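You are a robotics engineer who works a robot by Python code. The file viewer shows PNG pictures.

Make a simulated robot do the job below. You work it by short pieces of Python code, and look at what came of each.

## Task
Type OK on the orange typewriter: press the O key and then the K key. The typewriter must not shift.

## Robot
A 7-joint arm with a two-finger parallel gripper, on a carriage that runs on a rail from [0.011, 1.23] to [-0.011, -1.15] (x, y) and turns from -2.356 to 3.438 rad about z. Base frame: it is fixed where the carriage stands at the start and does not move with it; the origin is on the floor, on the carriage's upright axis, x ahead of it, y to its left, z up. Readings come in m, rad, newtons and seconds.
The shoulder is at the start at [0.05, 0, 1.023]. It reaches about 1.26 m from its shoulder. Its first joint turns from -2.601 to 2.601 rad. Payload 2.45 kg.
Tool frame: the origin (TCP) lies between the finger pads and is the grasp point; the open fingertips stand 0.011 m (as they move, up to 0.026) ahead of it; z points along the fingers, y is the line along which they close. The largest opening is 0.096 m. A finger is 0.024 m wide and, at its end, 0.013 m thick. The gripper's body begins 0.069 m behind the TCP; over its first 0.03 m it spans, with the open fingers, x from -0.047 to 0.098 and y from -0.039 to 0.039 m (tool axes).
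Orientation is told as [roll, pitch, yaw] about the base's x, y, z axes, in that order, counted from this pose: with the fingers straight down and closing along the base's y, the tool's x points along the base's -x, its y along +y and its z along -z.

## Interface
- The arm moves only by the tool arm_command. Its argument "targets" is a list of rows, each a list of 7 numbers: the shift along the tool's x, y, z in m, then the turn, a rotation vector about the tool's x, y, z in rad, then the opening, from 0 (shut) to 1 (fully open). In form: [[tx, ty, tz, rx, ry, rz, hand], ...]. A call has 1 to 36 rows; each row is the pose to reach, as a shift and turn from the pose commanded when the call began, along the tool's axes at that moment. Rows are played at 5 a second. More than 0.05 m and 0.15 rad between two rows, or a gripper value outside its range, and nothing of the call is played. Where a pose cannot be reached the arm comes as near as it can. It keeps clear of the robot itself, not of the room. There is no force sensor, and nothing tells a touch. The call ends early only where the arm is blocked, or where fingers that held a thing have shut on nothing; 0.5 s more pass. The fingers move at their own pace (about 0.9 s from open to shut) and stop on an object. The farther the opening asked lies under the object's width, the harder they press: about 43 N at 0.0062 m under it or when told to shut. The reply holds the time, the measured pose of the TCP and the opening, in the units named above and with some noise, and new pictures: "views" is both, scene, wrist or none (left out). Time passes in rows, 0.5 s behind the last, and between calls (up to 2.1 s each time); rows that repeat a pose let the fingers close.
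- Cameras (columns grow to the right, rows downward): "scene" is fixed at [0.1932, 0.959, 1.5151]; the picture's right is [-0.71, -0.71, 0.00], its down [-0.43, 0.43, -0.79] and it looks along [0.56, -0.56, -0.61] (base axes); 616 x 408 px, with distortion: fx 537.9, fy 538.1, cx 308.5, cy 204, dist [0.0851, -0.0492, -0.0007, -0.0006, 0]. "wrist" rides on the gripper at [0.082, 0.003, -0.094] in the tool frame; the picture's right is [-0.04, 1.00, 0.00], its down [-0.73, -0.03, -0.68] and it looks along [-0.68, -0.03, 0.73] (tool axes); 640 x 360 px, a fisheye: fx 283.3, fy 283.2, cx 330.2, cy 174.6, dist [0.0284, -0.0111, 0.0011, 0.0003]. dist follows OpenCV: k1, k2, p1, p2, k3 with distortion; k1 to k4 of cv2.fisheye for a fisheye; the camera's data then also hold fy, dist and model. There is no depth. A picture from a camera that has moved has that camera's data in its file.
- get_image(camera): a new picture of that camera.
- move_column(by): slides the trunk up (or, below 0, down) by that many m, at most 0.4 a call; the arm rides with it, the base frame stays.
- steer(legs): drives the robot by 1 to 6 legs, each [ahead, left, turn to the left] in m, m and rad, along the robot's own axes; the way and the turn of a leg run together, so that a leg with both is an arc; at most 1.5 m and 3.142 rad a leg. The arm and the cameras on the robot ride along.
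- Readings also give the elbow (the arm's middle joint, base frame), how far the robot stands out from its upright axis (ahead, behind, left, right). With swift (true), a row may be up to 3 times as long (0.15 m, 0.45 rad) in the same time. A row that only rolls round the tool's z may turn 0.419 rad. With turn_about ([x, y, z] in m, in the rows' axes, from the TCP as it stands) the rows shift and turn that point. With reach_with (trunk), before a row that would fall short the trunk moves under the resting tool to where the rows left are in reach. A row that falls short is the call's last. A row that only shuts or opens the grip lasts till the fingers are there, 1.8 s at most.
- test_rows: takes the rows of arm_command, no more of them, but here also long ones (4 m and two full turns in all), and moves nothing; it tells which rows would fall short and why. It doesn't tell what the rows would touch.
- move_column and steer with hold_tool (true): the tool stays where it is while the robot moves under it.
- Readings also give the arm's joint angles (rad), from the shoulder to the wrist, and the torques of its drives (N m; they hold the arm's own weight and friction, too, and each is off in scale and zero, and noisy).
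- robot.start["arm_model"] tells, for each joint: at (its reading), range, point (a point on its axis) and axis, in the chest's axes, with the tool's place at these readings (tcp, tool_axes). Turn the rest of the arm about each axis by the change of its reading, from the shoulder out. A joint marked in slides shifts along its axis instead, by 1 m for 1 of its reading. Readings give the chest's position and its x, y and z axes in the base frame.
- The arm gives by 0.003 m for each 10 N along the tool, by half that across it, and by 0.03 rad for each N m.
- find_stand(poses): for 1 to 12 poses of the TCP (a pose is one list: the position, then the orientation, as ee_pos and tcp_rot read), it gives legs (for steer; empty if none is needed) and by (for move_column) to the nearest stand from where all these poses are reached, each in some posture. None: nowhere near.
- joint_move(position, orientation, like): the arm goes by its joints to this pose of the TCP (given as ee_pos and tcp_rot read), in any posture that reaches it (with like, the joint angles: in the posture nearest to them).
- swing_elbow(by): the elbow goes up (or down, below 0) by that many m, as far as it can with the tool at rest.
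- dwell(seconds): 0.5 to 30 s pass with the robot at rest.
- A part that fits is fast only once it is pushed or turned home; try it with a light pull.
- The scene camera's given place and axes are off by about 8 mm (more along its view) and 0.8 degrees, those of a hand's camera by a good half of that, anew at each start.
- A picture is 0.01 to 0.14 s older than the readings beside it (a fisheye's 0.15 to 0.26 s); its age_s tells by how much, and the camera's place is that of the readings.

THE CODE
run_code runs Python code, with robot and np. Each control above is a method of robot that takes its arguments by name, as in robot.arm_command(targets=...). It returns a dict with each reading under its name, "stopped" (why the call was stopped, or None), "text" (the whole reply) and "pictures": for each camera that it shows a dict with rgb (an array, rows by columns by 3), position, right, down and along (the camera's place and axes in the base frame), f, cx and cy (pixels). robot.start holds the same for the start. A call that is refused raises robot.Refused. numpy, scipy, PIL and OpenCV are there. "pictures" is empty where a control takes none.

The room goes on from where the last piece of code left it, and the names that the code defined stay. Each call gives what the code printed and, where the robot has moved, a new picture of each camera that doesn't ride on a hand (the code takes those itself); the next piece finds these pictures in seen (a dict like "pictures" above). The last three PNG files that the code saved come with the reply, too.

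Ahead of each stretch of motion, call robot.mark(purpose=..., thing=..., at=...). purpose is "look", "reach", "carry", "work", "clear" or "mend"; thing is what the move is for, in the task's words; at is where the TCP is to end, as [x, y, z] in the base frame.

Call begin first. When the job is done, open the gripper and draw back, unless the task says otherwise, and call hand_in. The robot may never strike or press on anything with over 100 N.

Request:
begin()

```text
The code runs in /workdir/runs/start0.
time: 0.0
ee_pos: [0.2083, 0.5176, 1.0265]
tcp_rot: [0.001, -0.001, 0.0]
opening: 0.0959
joint angles: [-1.276, 1.957, 0.052, 0.072, 0.0, -1.957, 1.276]
joint torques: [0.92, 18.41, 14.24, 10.27, 0.0, 0.13, -0.08]
elbow: [0.1782, 0.4302, 1.2051]
trunk travel left (down, up): [-0.528, 0.182]
robot x, y, heading: [-0.0008, 0.0023, 0.001]
stands out: [0.254, 0.218, 1.441, 1.361]
chest position: [-0.0006, 0.0001, 1.0226]
chest axes: [[1.0, 0.0, 0.0], [0.0, 1.0, 0.0], [0.0, 0.0, 1.0]]
at 0 s; pictures: scene
```

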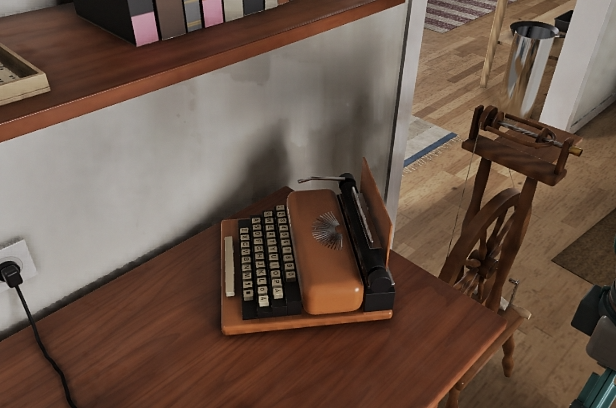

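```python
import json
from PIL import Image
print({k:v for k,v in robot.start.items() if k not in('pictures',)})
s=robot.get_image(camera='scene'); w=robot.get_image(camera='wrist')
print(s['text']); print(w['text'])
S=s['pictures']['scene']; W=w['pictures']['wrist']
print({k:v for k,v in S.items() if k!='rgb'}); print({k:v for k,v in W.items() if k!='rgb'})
Image.fromarray(S['rgb']).crop((200,150,410,350)).resize((1260,1200),Image.LANCZOS).save('s0.png')
Image.fromarray(W['rgb']).resize((1280,720),Image.LANCZOS).save('w0.png')
```

```text
{'stopped': None, 'text': 'time: 0.0\nee_pos: [0.2083, 0.5176, 1.0265]\ntcp_rot: [0.001, -0.001, 0.0]\nopening: 0.0959\njoint angles: [-1.276, 1.957, 0.052, 0.072, 0.0, -1.957, 1.276]\njoint torques: [0.92, 18.41, 14.24, 10.27, 0.0, 0.13, -0.08]\nelbow: [0.1782, 0.4302, 1.2051]\ntrunk travel left (down, up): [-0.528, 0.182]\nrobot x, y, heading: [-0.0008, 0.0023, 0.001]\nstands out: [0.254, 0.218, 1.441, 1.361]\nchest position: [-0.0006, 0.0001, 1.0226]\nchest axes: [[1.0, 0.0, 0.0], [0.0, 1.0, 0.0], [0.0, 0.0, 1.0]]', 'time': 0.0, 'ee_pos': [0.2083, 0.5176, 1.0265], 'tcp_rot': [0.001, -0.001, 0.0], 'opening': 0.0959, 'joint angles': [-1.276, 1.957, 0.052, 0.072, 0.0, -1.957, 1.276], 'joint torques': [0.92, 18.41, 14.24, 10.27, 0.0, 0.13, -0.08], 'elbow': [0.1782, 0.4302, 1.2051], 'trunk travel left (down, up)': [-0.528, 0.182], 'robot x, y, heading': [-0.0008, 0.0023, 0.001], 'stands out': [0.254, 0.218, 1.441, 1.361], 'chest position': [-0.0006, 0.0001, 1.0226], 'chest axes': [[1.0, 0.0, 0.0], [0.0, 1.0, 0.0], [0.0, 0.0, 1.0]], 'arm_model': {'at': [-1.27566, 1.95617, 0.05201, 0.07226, 0.0, -1.95617, 1.27549], 'range': [[-2.56563, 2.56563], [0.66323, 2.40855], [0.0, 0.29671], [0.0, 0.29671], [-2.86234, 2.86234], [-2.00713, 2.00713],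 [-3.00197, 3.00197]], 'point': [[0.05, 0.0, -0.13], [0.05, 0.0, 0.0], [0.1557, 0.3475, 0.1473], [0.1805, 0.4293, 0.182], [0.1805, 0.4293, 0.182], [0.2075, 0.5179, 0.2196], [0.2075, 0.5179, 0.1546]], 'axis': [[0.0, 0.0, -1.0], [0.9567, -0.2909, 0.0], [0.2696, 0.8866, 0.3759], [0.2696, 0.8866, 0.3759], [0.2696, 0.8866, 0.3759], [0.9567, -0.2909, 0.0], [0.0, -0.0001, -1.0]], 'slides': [False, False, True, True, False, False, False], 'tcp': [0.2075, 0.5179, 0.003], 'tool_axes': [[-1.0, 0.0, 0.0], [0.0, 1.0, -0.0001], [0.0, -0.0001, -1.0]]}}
taken
taken
{'position': array([0.1932, 0.959 , 1.5151]), 'right': array([-0.7058, -0.7084,  0.    ]), 'down': array([-0.4307,  0.4292, -0.7939]), 'along': array([ 0.5624, -0.5604, -0.608 ]), 'f': 537.9, 'cx': 308.5, 'cy': 204.0, 'fy': 538.1, 'dist': array([ 0.0851, -0.0492, -0.0007, -0.0006,  0.    ]), 'model': 'radial', 'age_s': 0.042}
{'position': array([0.1265, 0.5219, 1.1194]), 'right': array([4.130e-02, 9.991e-01, 3.000e-04]), 'down': array([ 0.7337, -0.0305,  0.6789]), 'along': array([ 0.6783, -0.0278, -0.7342]), 'f': 283.3, 'cx': 330.2, 'cy': 174.6, 'fy': 283.2, 'dist': array([ 0.0284, -0.0111,  0.0011,  0.0003]), 'model': 'fisheye', 'age_s': 0.234}
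at 0 s; pictures: s0.png, w0.png
```

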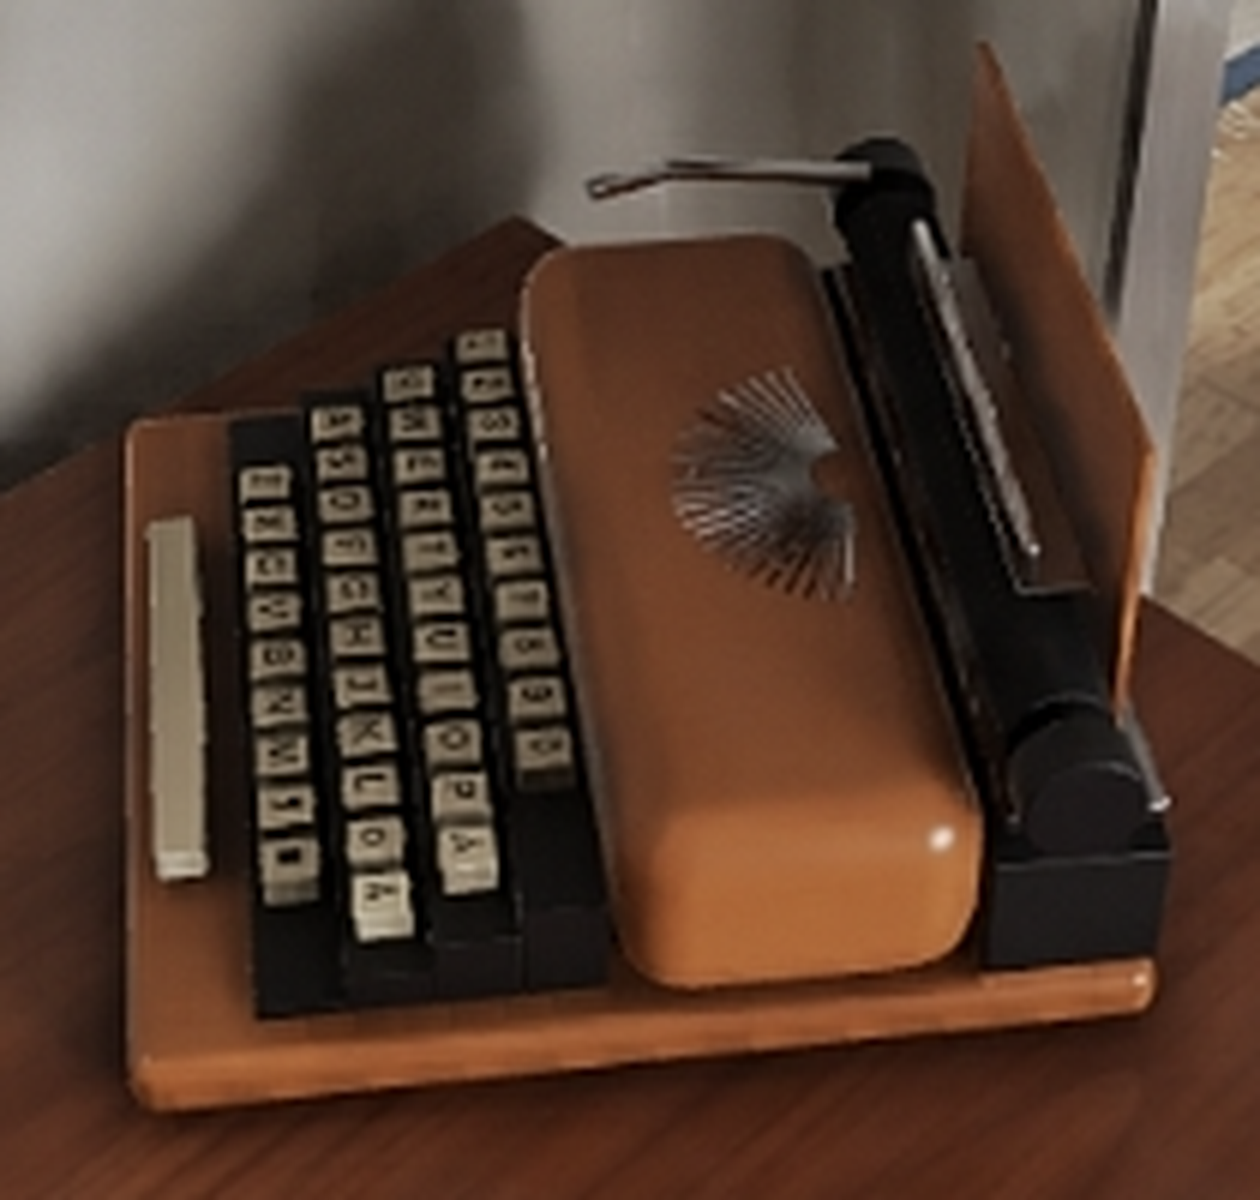

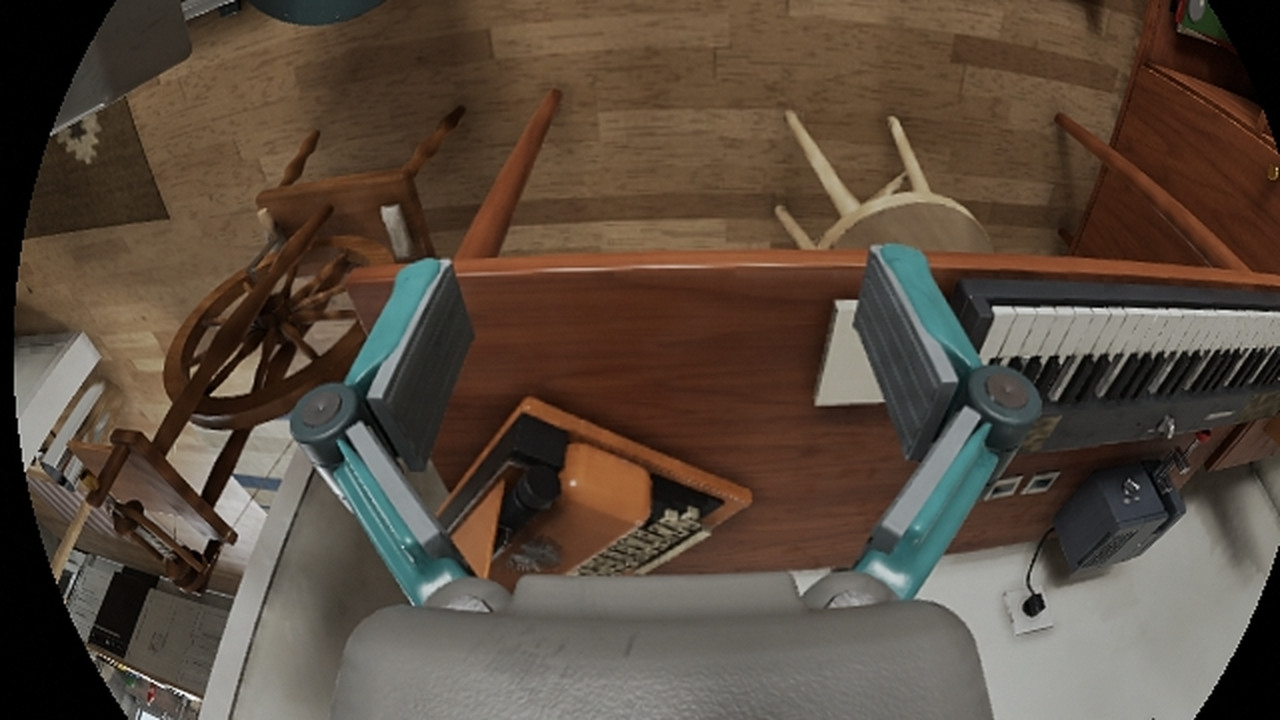

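```python
import cv2
from scipy.spatial.transform import Rotation as Rot
def Kmat(c): return np.array([[c['f'],0,c['cx']],[0,c.get('fy',c['f']),c['cy']],[0,0,1.]])
def Rc(c):
    M=np.array([c['right'],c['down'],c['along']]).T
    u,_,vt=np.linalg.svd(M); return u@vt
def ray(c,uv):
    p=np.array(uv,float).reshape(-1,1,2)
    if c['model']=='fisheye': n=cv2.fisheye.undistortPoints(p,Kmat(c),np.array(c['dist']))
    else: n=cv2.undistortPoints(p,Kmat(c),np.array(c['dist']))
    n=n.reshape(-1,2); d=np.c_[n,np.ones(len(n))]@Rc(c).T
    d/=np.linalg.norm(d,axis=1)[:,None]
    return d if np.ndim(uv)>1 else d[0]
def proj(c,P):
    P=np.array(P,float); q=((P.reshape(-1,3)-c['position'])@Rc(c)).reshape(-1,1,3)
    if c['model']=='fisheye': p,_=cv2.fisheye.projectPoints(q,np.zeros(3),np.zeros(3),Kmat(c),np.array(c['dist']))
    else: p,_=cv2.projectPoints(q,np.zeros(3),np.zeros(3),Kmat(c),np.array(c['dist']))
    p=p.reshape(-1,2); return p if P.ndim>1 else p[0]
def tri(obs):
    A=np.zeros((3,3));b=np.zeros(3)
    for c,uv in obs:
        d=ray(c,uv);M=np.eye(3)-np.outer(d,d);A+=M;b+=M@c['position']
    P=np.linalg.solve(A,b); return P,[np.round(proj(c,P)-uv,1) for c,uv in obs]
def onz(c,uv,z):
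    d=ray(c,uv); return c['position']+d*(z-c['position'][2])/d[2]
def avg(cam,n=8):
    L=[robot.get_image(camera=cam)['pictures'][cam] for _ in range(n)]
    c=dict(L[0]); c['rgb']=np.mean([l['rgb'] for l in L],0).round().astype(np.uint8)
    for k in('position','right','down','along'): c[k]=np.mean([l[k] for l in L],0)
    return c
def crop(c,box,s,name,gamma=1.0):
    im=(255*(c['rgb']/255.)**gamma).astype(np.uint8)
    Image.fromarray(im).crop(box).resize(((box[2]-box[0])*s,(box[3]-box[1])*s),Image.BICUBIC).save(name)
S0=avg('scene');W0=avg('wrist')
crop(S0,(210,195,320,340),9,'s0.png',0.75)
crop(W0,(250,190,390,300),9,'w0.png',0.75)
print(W0['position'])
print(tri([(S0,(222,326.5)),(W0,(375.5,247))]))
print(tri([(S0,(391.5,312)),(W0,(263.5,201))]))
```

```text
[0.1265 0.5219 1.1194]
(array([0.77071662, 0.61132022, 0.71840923]), [array([-0.5,  4. ]), array([-1.6,  2.2])])
(array([0.57349567, 0.35614909, 0.71744859]), [array([-0.3,  1.9]), array([-1.1,  1.3])])
at 0 s; pictures: s0.png, w0.png
```

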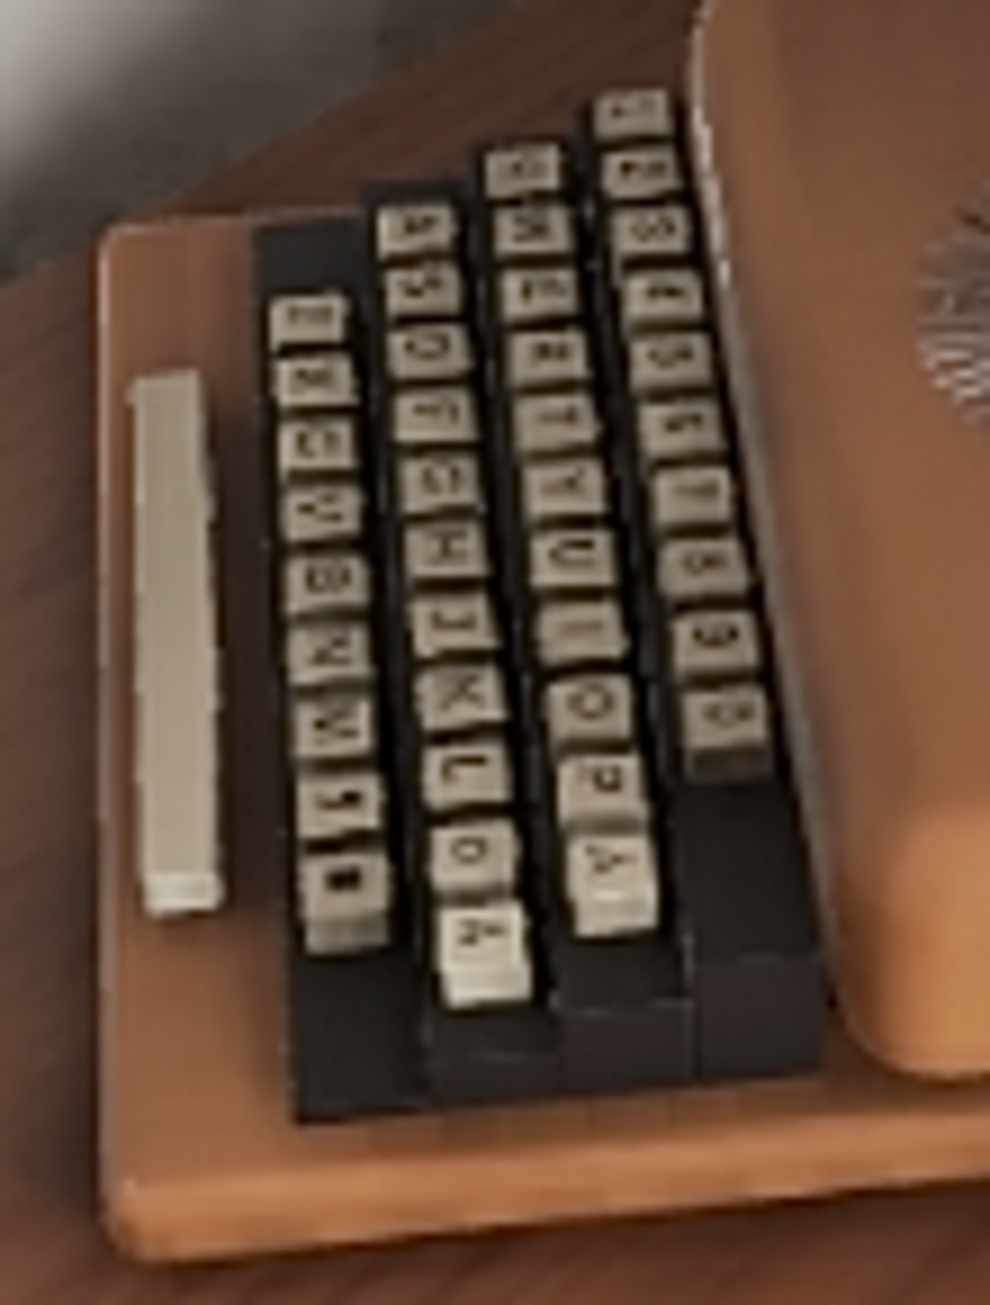

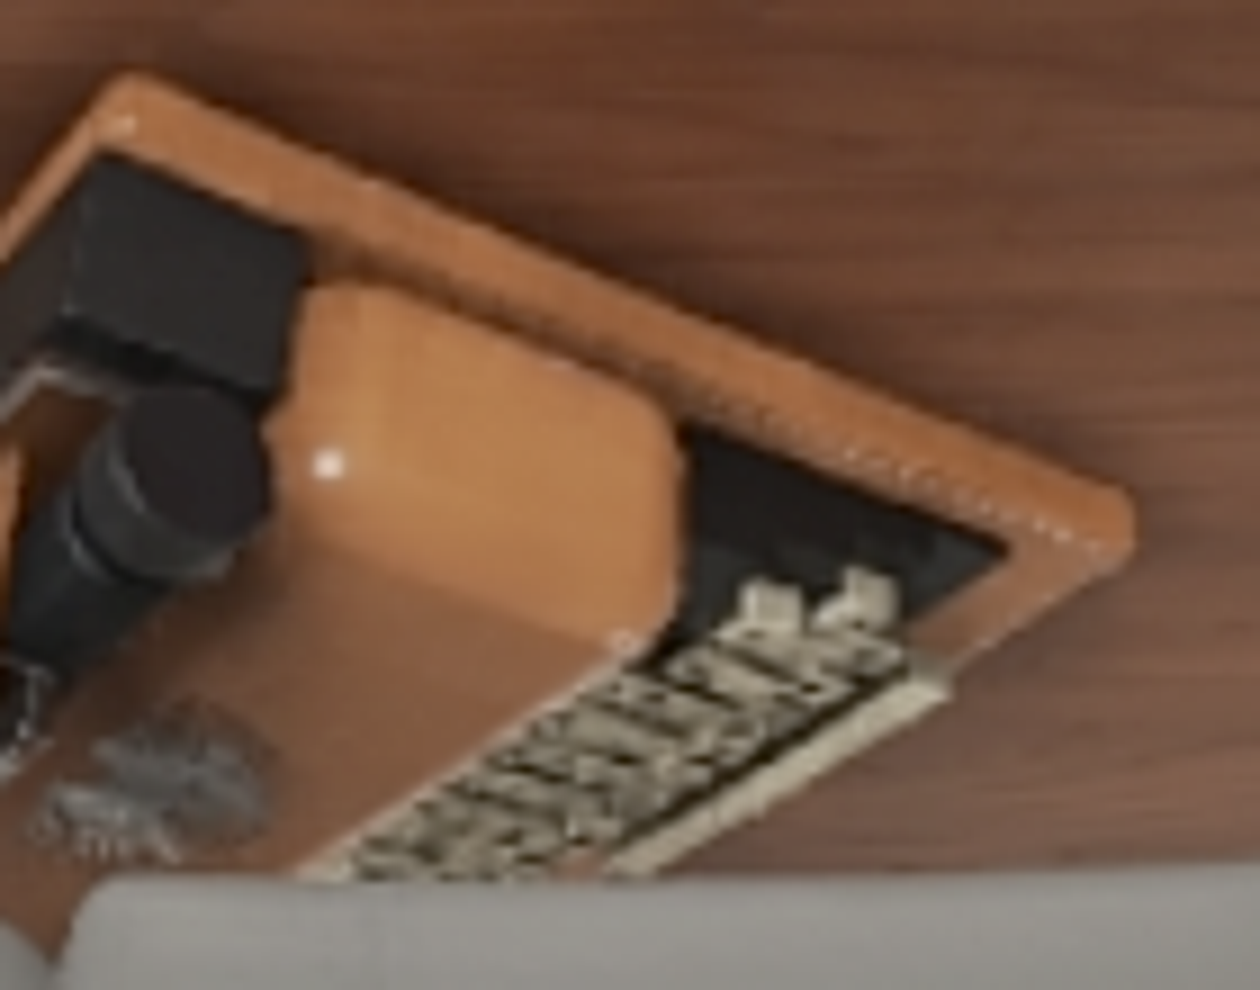

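```python
np.set_printoptions(precision=4,suppress=True,linewidth=160)
sp=lambda x,y:(210+x/9-.5,195+y/9-.5)
wp=lambda x,y:(250+x/9-.5,190+y/9-.5)
for n,a,b in [('Aring',sp(610,862),wp(768,622)),('Auml',sp(482,932),wp(848,612)),('black corner',sp(298,1122),wp(1012,548)),('black rear',sp(825,1070),wp(685,424)),('space end',sp(182,875),wp(925,690))]:
    print(n,tri([(S0,a),(W0,b)]))
for z in (0.76,0.77,0.78):
    Q=onz(S0,sp(524,168),z);A=onz(S0,sp(610,862),z);O=onz(S0,sp(590,705),z);K=onz(S0,sp(461,692),z-0.008)
    print(z,Q,A,np.linalg.norm(Q-A)/10,np.degrees(np.arctan2(*(A-Q)[1::-1])),O,K)
crop(W0,(130,100,290,320),5,'w0.png',0.75)
crop(W0,(390,100,550,320),5,'w1.png',0.75)
crop(S0,(0,0,616,408),2,'s0.png',0.75)
```

```text
Aring (array([0.7321, 0.5058, 0.7692]), [array([-0.4,  2.1]), array([-1. ,  1.3])])
Auml (array([0.7467, 0.5286, 0.7567]), [array([-0.2,  1.3]), array([-0.6,  0.7])])
black corner (array([0.7508, 0.5763, 0.7344]), [array([-0.2,  1. ]), array([-0.4,  0.5])])
black rear (array([0.6863, 0.4874, 0.7317]), [array([-0.1,  0.5]), array([-0.2,  0.3])])
space end (array([0.8172, 0.5533, 0.7422]), [array([-0.1,  0.3]), array([-0.1,  0.1])])
0.76 [0.9325 0.3523 0.76  ] [0.7421 0.496  0.76  ] 0.023852779330802654 142.95038465111293 [0.7799 0.4677 0.76  ] [0.8094 0.48   0.752 ]
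0.77 [0.9227 0.3603 0.77  ] [0.7349 0.5021 0.77  ] 0.023536890318343356 142.95038465111293 [0.7721 0.4742 0.77  ] [0.8013 0.4863 0.762 ]
0.78 [0.9129 0.3684 0.78  ] [0.7276 0.5083 0.78  ] 0.023221001305884025 142.95038465111293 [0.7643 0.4807 0.78  ] [0.7933 0.4926 0.772 ]
at 0 s; pictures: w0.png, w1.png, s0.png
```

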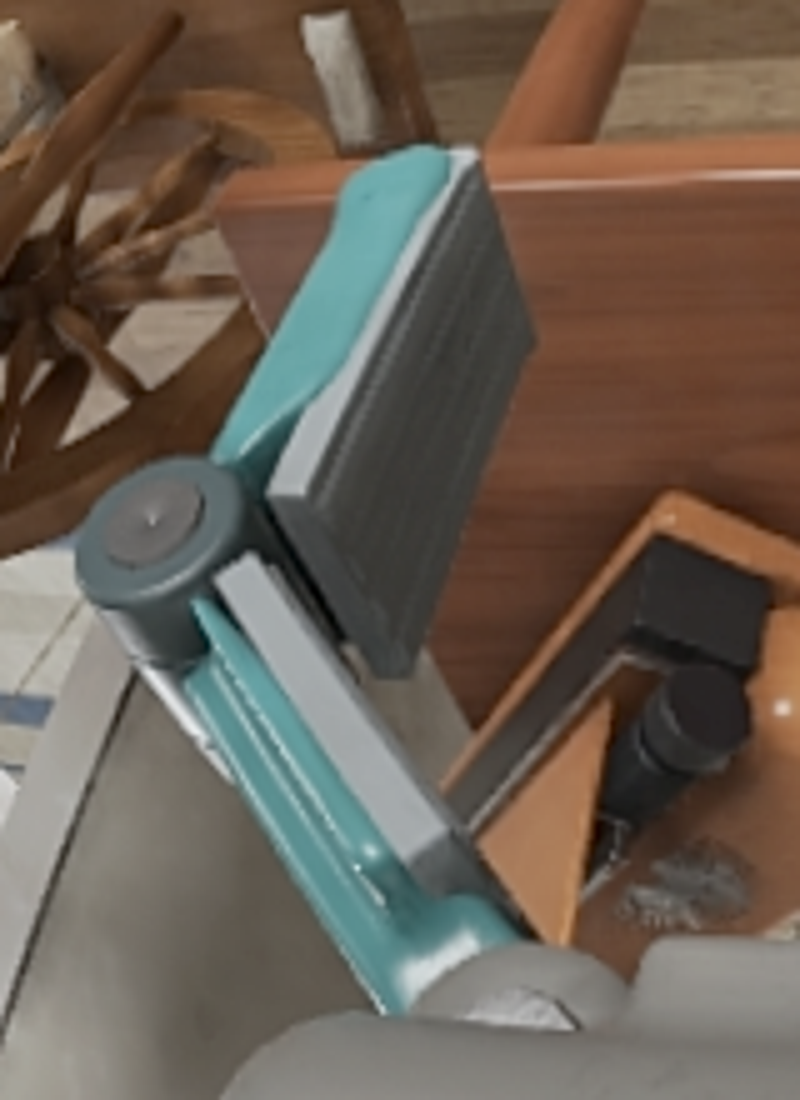

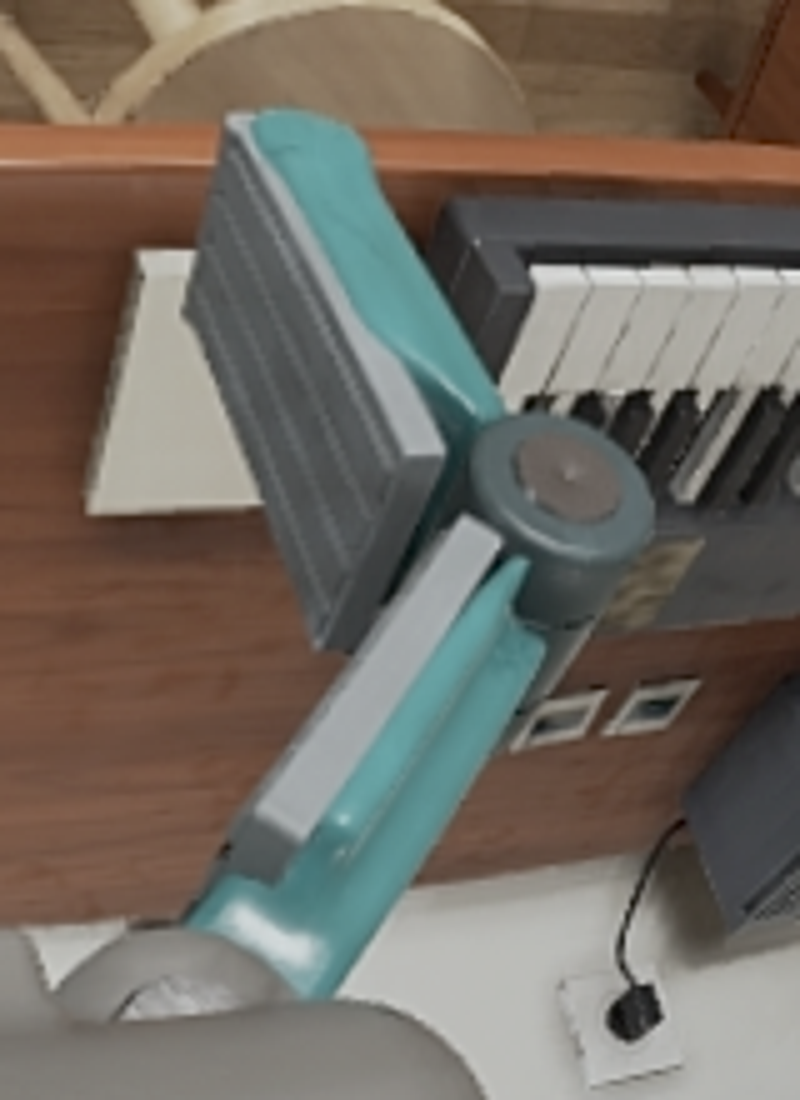

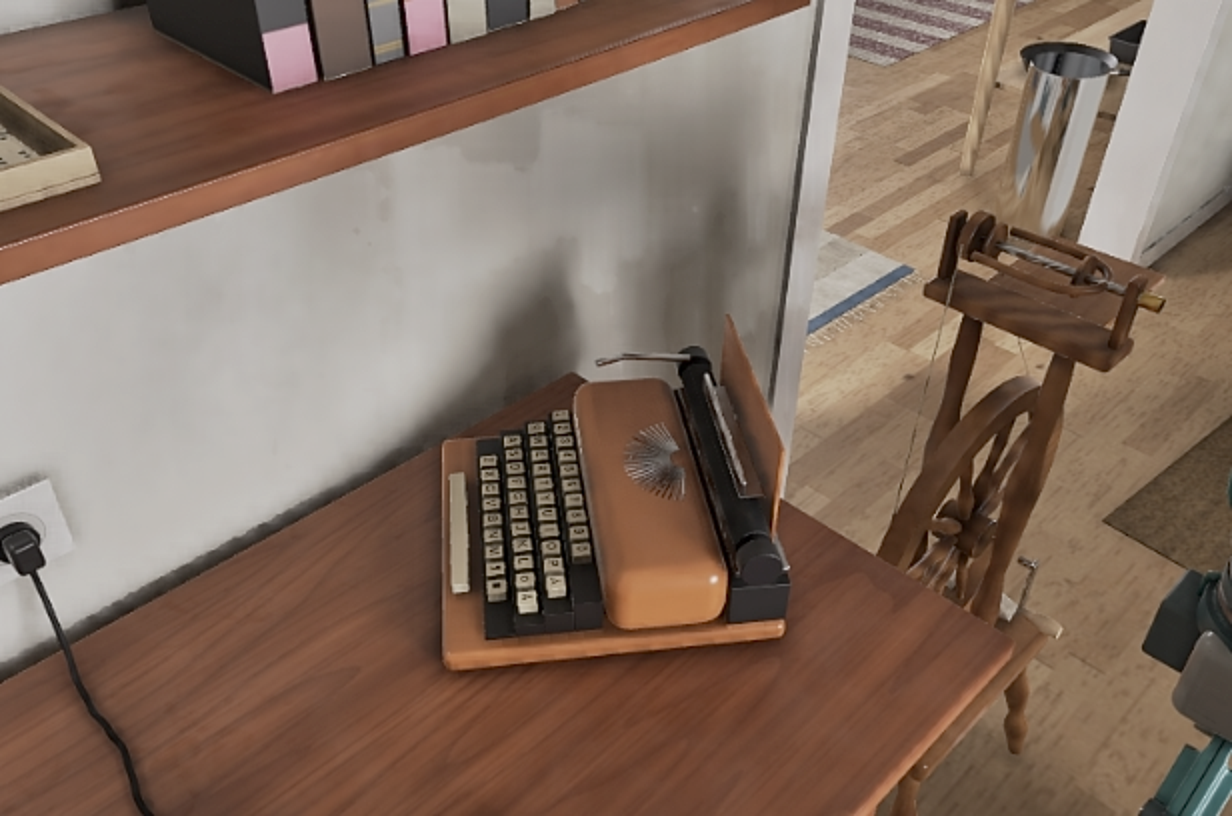

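```python
h=lambda x,y:(x/2-.5,y/2-.5)
print('desk corner',tri([(S0,h(1012,645)),(W0,h(350,280))]))
for p in [(0,682),(440,443),(575,373),(1012,645),(865,812)]: print('desk',onz(S0,h(*p),0.71))
def onx(c,uv,x):
    d=ray(c,uv); return c['position']+d*(x-c['position'][0])/d[0]
for x in(1.08,1.1,1.13):
    b=onx(S0,h(0,36),x); print('shelf back',b,onx(S0,h(140,3),x),'front top',onz(S0,h(0,250),b[2]),onz(S0,h(760,0),b[2]))
print('wheel top tip',tri([(S0,h(1162,303)),(W0,h(55,572))]))
print('wheel post',tri([(S0,h(1140,282)),(W0,h(92,497))]))
print('knob',tri([(S0,(200+1082/6-.5,150+805/6-.5)),(W0,wp(195,462))]))
print('paper rest corner',tri([(S0,(200+1153/6-.5,150+445/6-.5)),(W0,h(487,578))]))
print('paper rest bottom',tri([(S0,(200+1120/6-.5,150+722/6-.5)),(W0,h(502,484))]))
print('fan centre',tri([(S0,(200+828/6-.5,150+478/6-.5)),(W0,wp(85,770))]))
crop(W0,(200,190,340,300),9,'w0.png',0.75)
crop(W0,(0,120,200,340),5,'w1.png',0.75)
# finger geometry in tool frame
def Rtool(rpy): return Rot.from_euler('xyz',rpy).as_matrix()@np.diag([-1,1,-1.])
R0=Rtool(robot.start['tcp_rot']);p0=np.array(robot.start['ee_pos'])
Wt=dict(W0); Wt['position']=R0.T@(W0['position']-p0)
for k in('right','down','along'): Wt[k]=R0.T@W0[k]
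print(Wt['position'],Rc(Wt).T)
def ony(c,uv,y):
    d=ray(c,uv); return c['position']+d*(y-c['position'][1])/d[1]
L=lambda x,y:(130+x/5-.5,100+y/5-.5); Rr=lambda x,y:(390+x/5-.5,100+y/5-.5)
for p in [(479,150),(538,340),(310,497),(412,675)]: print('L',ony(Wt,L(*p),-0.048))
for p in [(225,117),(183,315),(400,458),(312,645)]: print('R',ony(Wt,Rr(*p),0.048))
```

```text
desk corner (array([0.4228, 0.1818, 0.6761]), [array([-0.1,  0.4]), array([-0.3,  0.3])])
desk [1.0447 0.9016 0.71  ]
desk [1.0393 0.4122 0.71  ]
desk [1.0309 0.2024 0.71  ]
desk [0.4139 0.2121 0.71  ]
desk [0.4104 0.4568 0.71  ]
shelf back [1.08   0.7099 1.2408] [1.08   0.6042 1.2427] front top [0.7601 0.834  1.2408] [0.7521 0.2393 1.2408]
shelf back [1.1    0.7043 1.2346] [1.1    0.5962 1.2366] front top [0.7729 0.8312 1.2346] [0.7647 0.223  1.2346]
shelf back [1.13   0.6959 1.2254] [1.13   0.5842 1.2274] front top [0.7921 0.827  1.2254] [0.7836 0.1987 1.2254]
wheel top tip (array([0.4038, 0.0795, 1.0461]), [array([18.3, -5.8]), array([15.6,  0.7])])
wheel post (array([ 0.5062, -0.1374,  0.9252]), [array([ 3.7, -1.9]), array([ 2.9, -0.3])])
knob (array([0.587 , 0.3855, 0.8096]), [array([-0.1,  0.5]), array([-0.3,  0.3])])
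paper rest corner (array([0.6108, 0.3361, 0.9058]), [array([-0.5,  1. ]), array([-0.7,  0.7])])
paper rest bottom (array([0.6109, 0.3344, 0.7945]), [array([ 0.1, -0.4]), array([ 0.3, -0.2])])
fan centre (array([0.7502, 0.3198, 0.8028]), [array([ 0.1, -0.2]), array([ 0.1, -0.1])])
[ 0.0817  0.0044 -0.093 ] [[-0.0413  0.9991  0.0007]
 [-0.7343 -0.0298 -0.6782]
 [-0.6776 -0.0285  0.7349]]
L [ 0.0134 -0.048   0.0146]
L [-0.0102 -0.048   0.0143]
L [ 0.0141 -0.048  -0.0303]
L [-0.0079 -0.048  -0.03  ]
R [0.0158 0.048  0.0104]
R [-0.0072  0.048   0.0101]
R [ 0.0168  0.048  -0.0328]
R [-0.0049  0.048  -0.0319]
at 0 s; pictures: w0.png, w1.png
```

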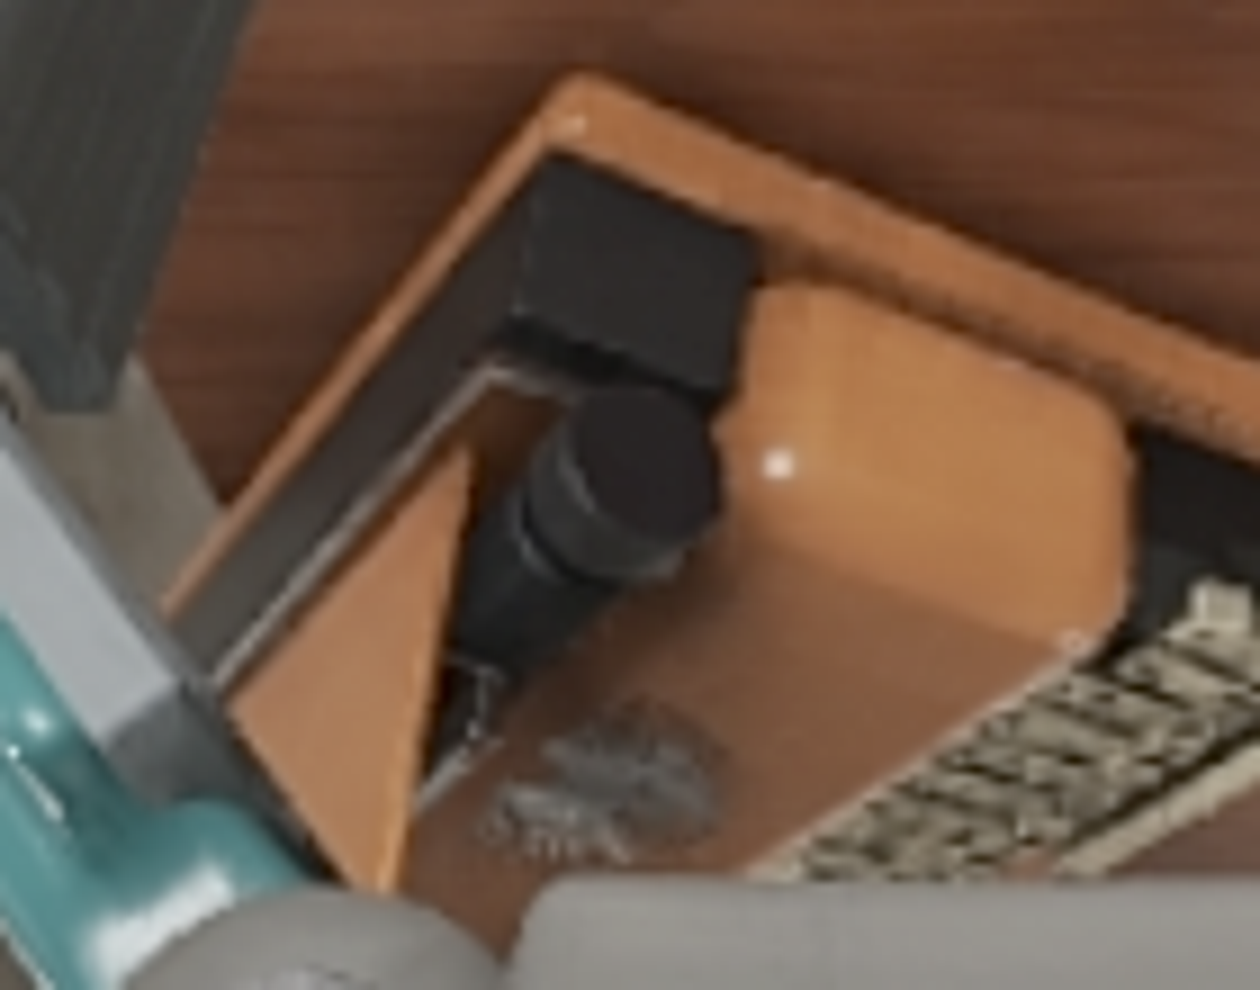

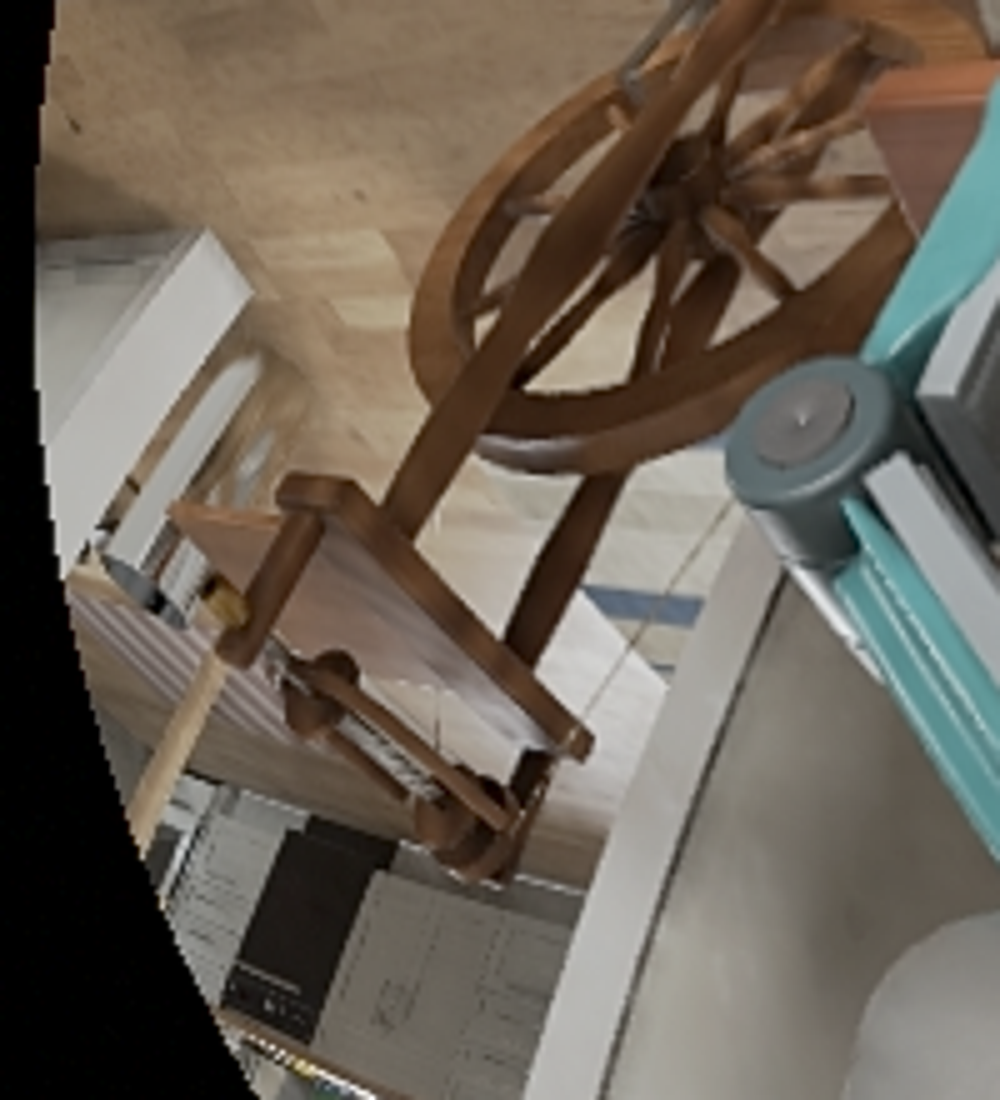

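```python
cmd={'p':np.array([0.2075,0.5179,1.026]),'R':Rtool([0,0,0])}
def rows_for(poses,hand=1.0):
    return [list(map(float,np.r_[cmd['R'].T@(p-cmd['p']),Rot.from_matrix(cmd['R'].T@R).as_rotvec(),hand])) for p,R in poses]
log=[]
def play(poses,hand=1.0,**kw):
    r=robot.arm_command(targets=rows_for(poses,hand),**kw)
    cmd['p'],cmd['R']=np.array(poses[-1][0]),poses[-1][1]
    log.append((dict(cmd),r)); print(r['stopped'],'cmd',cmd['p']);print(r['text']); return r
ss=lambda t:t*t*(3-2*t)
yaw=np.radians(53)
H1=np.array([0.715,0.509,0.85])
a=cmd['p'].copy(); c=np.array([0.60,0.515,0.885])
poses=[]
N=20
for i in range(1,N+1):
    t=ss(i/N); poses.append(((1-t)**2*a+2*t*(1-t)*c+t*t*H1,Rtool([0,0,yaw*t])))
print(np.linalg.norm(np.diff([a]+[p for p,_ in poses],axis=0),axis=1))
tr=robot.test_rows(targets=rows_for(poses+[(np.array([0.728,0.509,0.765]),Rtool([0,0,yaw])),(np.array([0.757,0.52,0.755]),Rtool([0,0,yaw]))]))
print(tr['text'])
```

```text
[0.006  0.0171 0.0265 0.034  0.0395 0.0432 0.0451 0.0454 0.0442 0.0418 0.0385 0.0345 0.0301 0.0255 0.021  0.0166 0.0125 0.0087 0.0052 0.0018]
every row is in reach
at 0 s; pictures: scene
```

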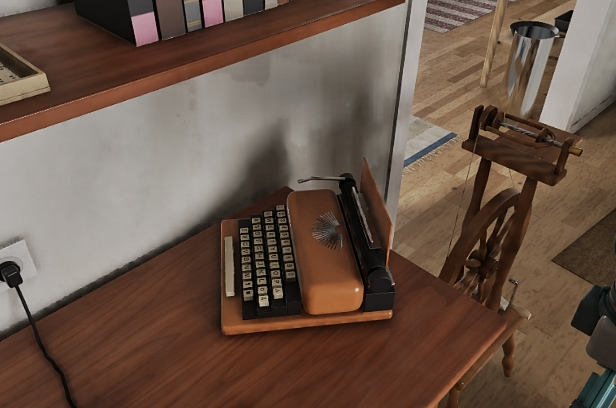

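```python
robot.mark(purpose='reach',thing='O key of the orange typewriter',at=H1.tolist())
r1=play(poses)
S1=avg('scene');W1=avg('wrist')
crop(S1,(0,0,616,408),2,'s1.png',0.75)
crop(W1,(0,0,640,360),2,'w1.png',0.75)
print(W1['position'],W1['age_s'])
```

```text
None cmd [0.715 0.509 0.85 ]
time: 4.3
ee_pos: [0.7139, 0.5079, 0.8506]
tcp_rot: [0.002, 0.001, 0.921]
opening: 0.0959
joint angles: [-0.654, 1.623, 0.18, 0.197, 0.002, -1.625, -0.267]
joint torques: [0.97, 28.39, 2.28, 1.93, -0.04, 0.05, -0.13]
elbow: [0.6326, 0.4459, 1.0618]
joints allow a turn about the tool's z of: [3.142, -2.618]
trunk travel left (down, up): [-0.528, 0.182]
robot x, y, heading: [-0.0008, 0.0023, 0.001]
stands out: [0.773, 0.218, 1.441, 1.361]
chest position: [-0.0006, 0.0001, 1.0226]
chest axes: [[1.0, 0.0, 0.0], [0.0, 1.0, 0.0], [0.0, 0.0, 1.0]]
[0.6647 0.4467 0.9444] 0.236
at 4 s; pictures: scene, s1.png, w1.png
```

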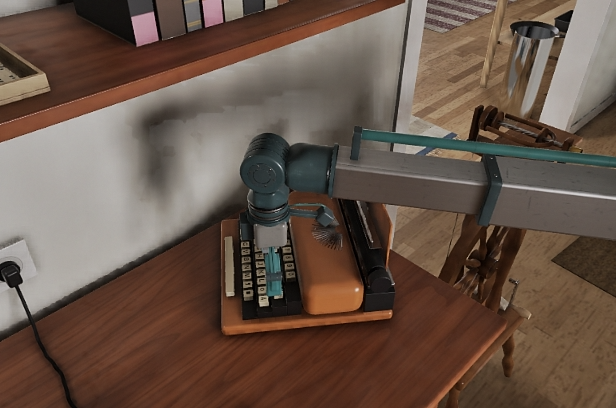

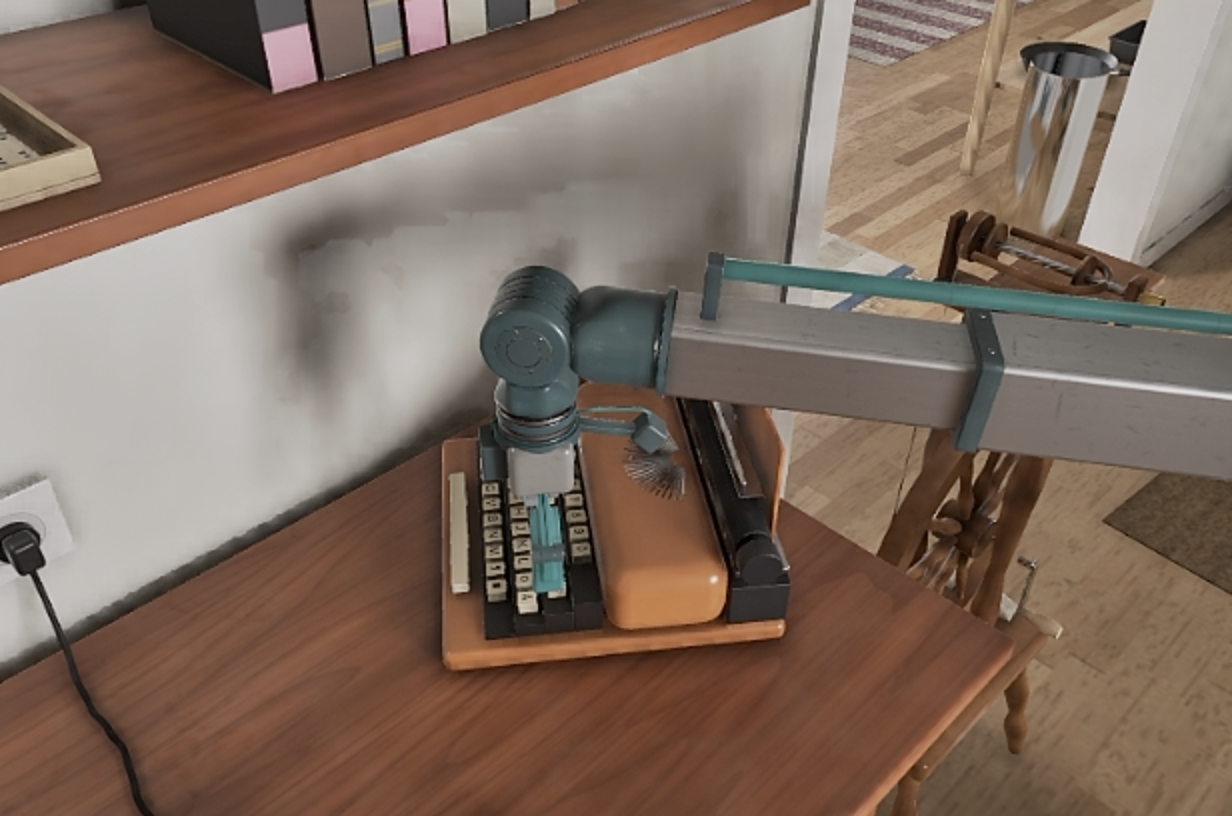

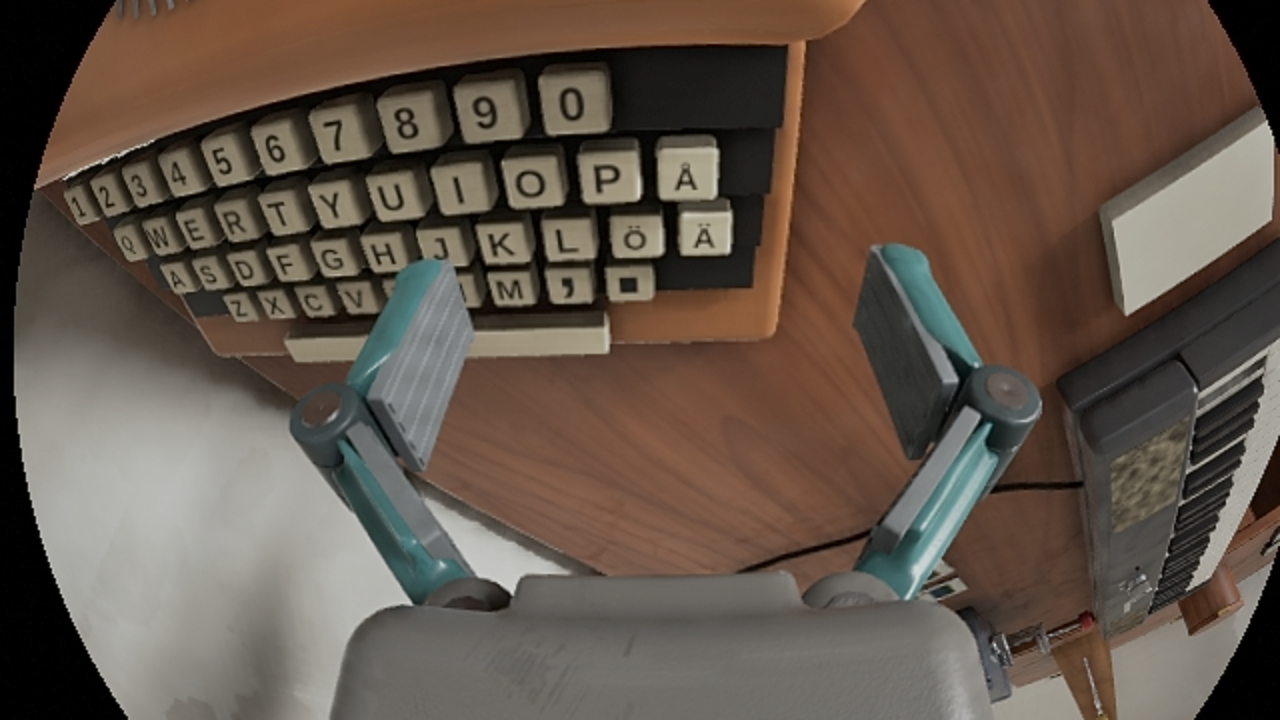

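```python
crop(W1,(200,15,410,185),7,'a.png',0.75)
crop(W1,(20,30,230,185),7,'b.png',0.75)
crop(S1,(230,200,320,320),10,'c.png',0.75)
```

```text
at 4 s; pictures: a.png, b.png, c.png
```

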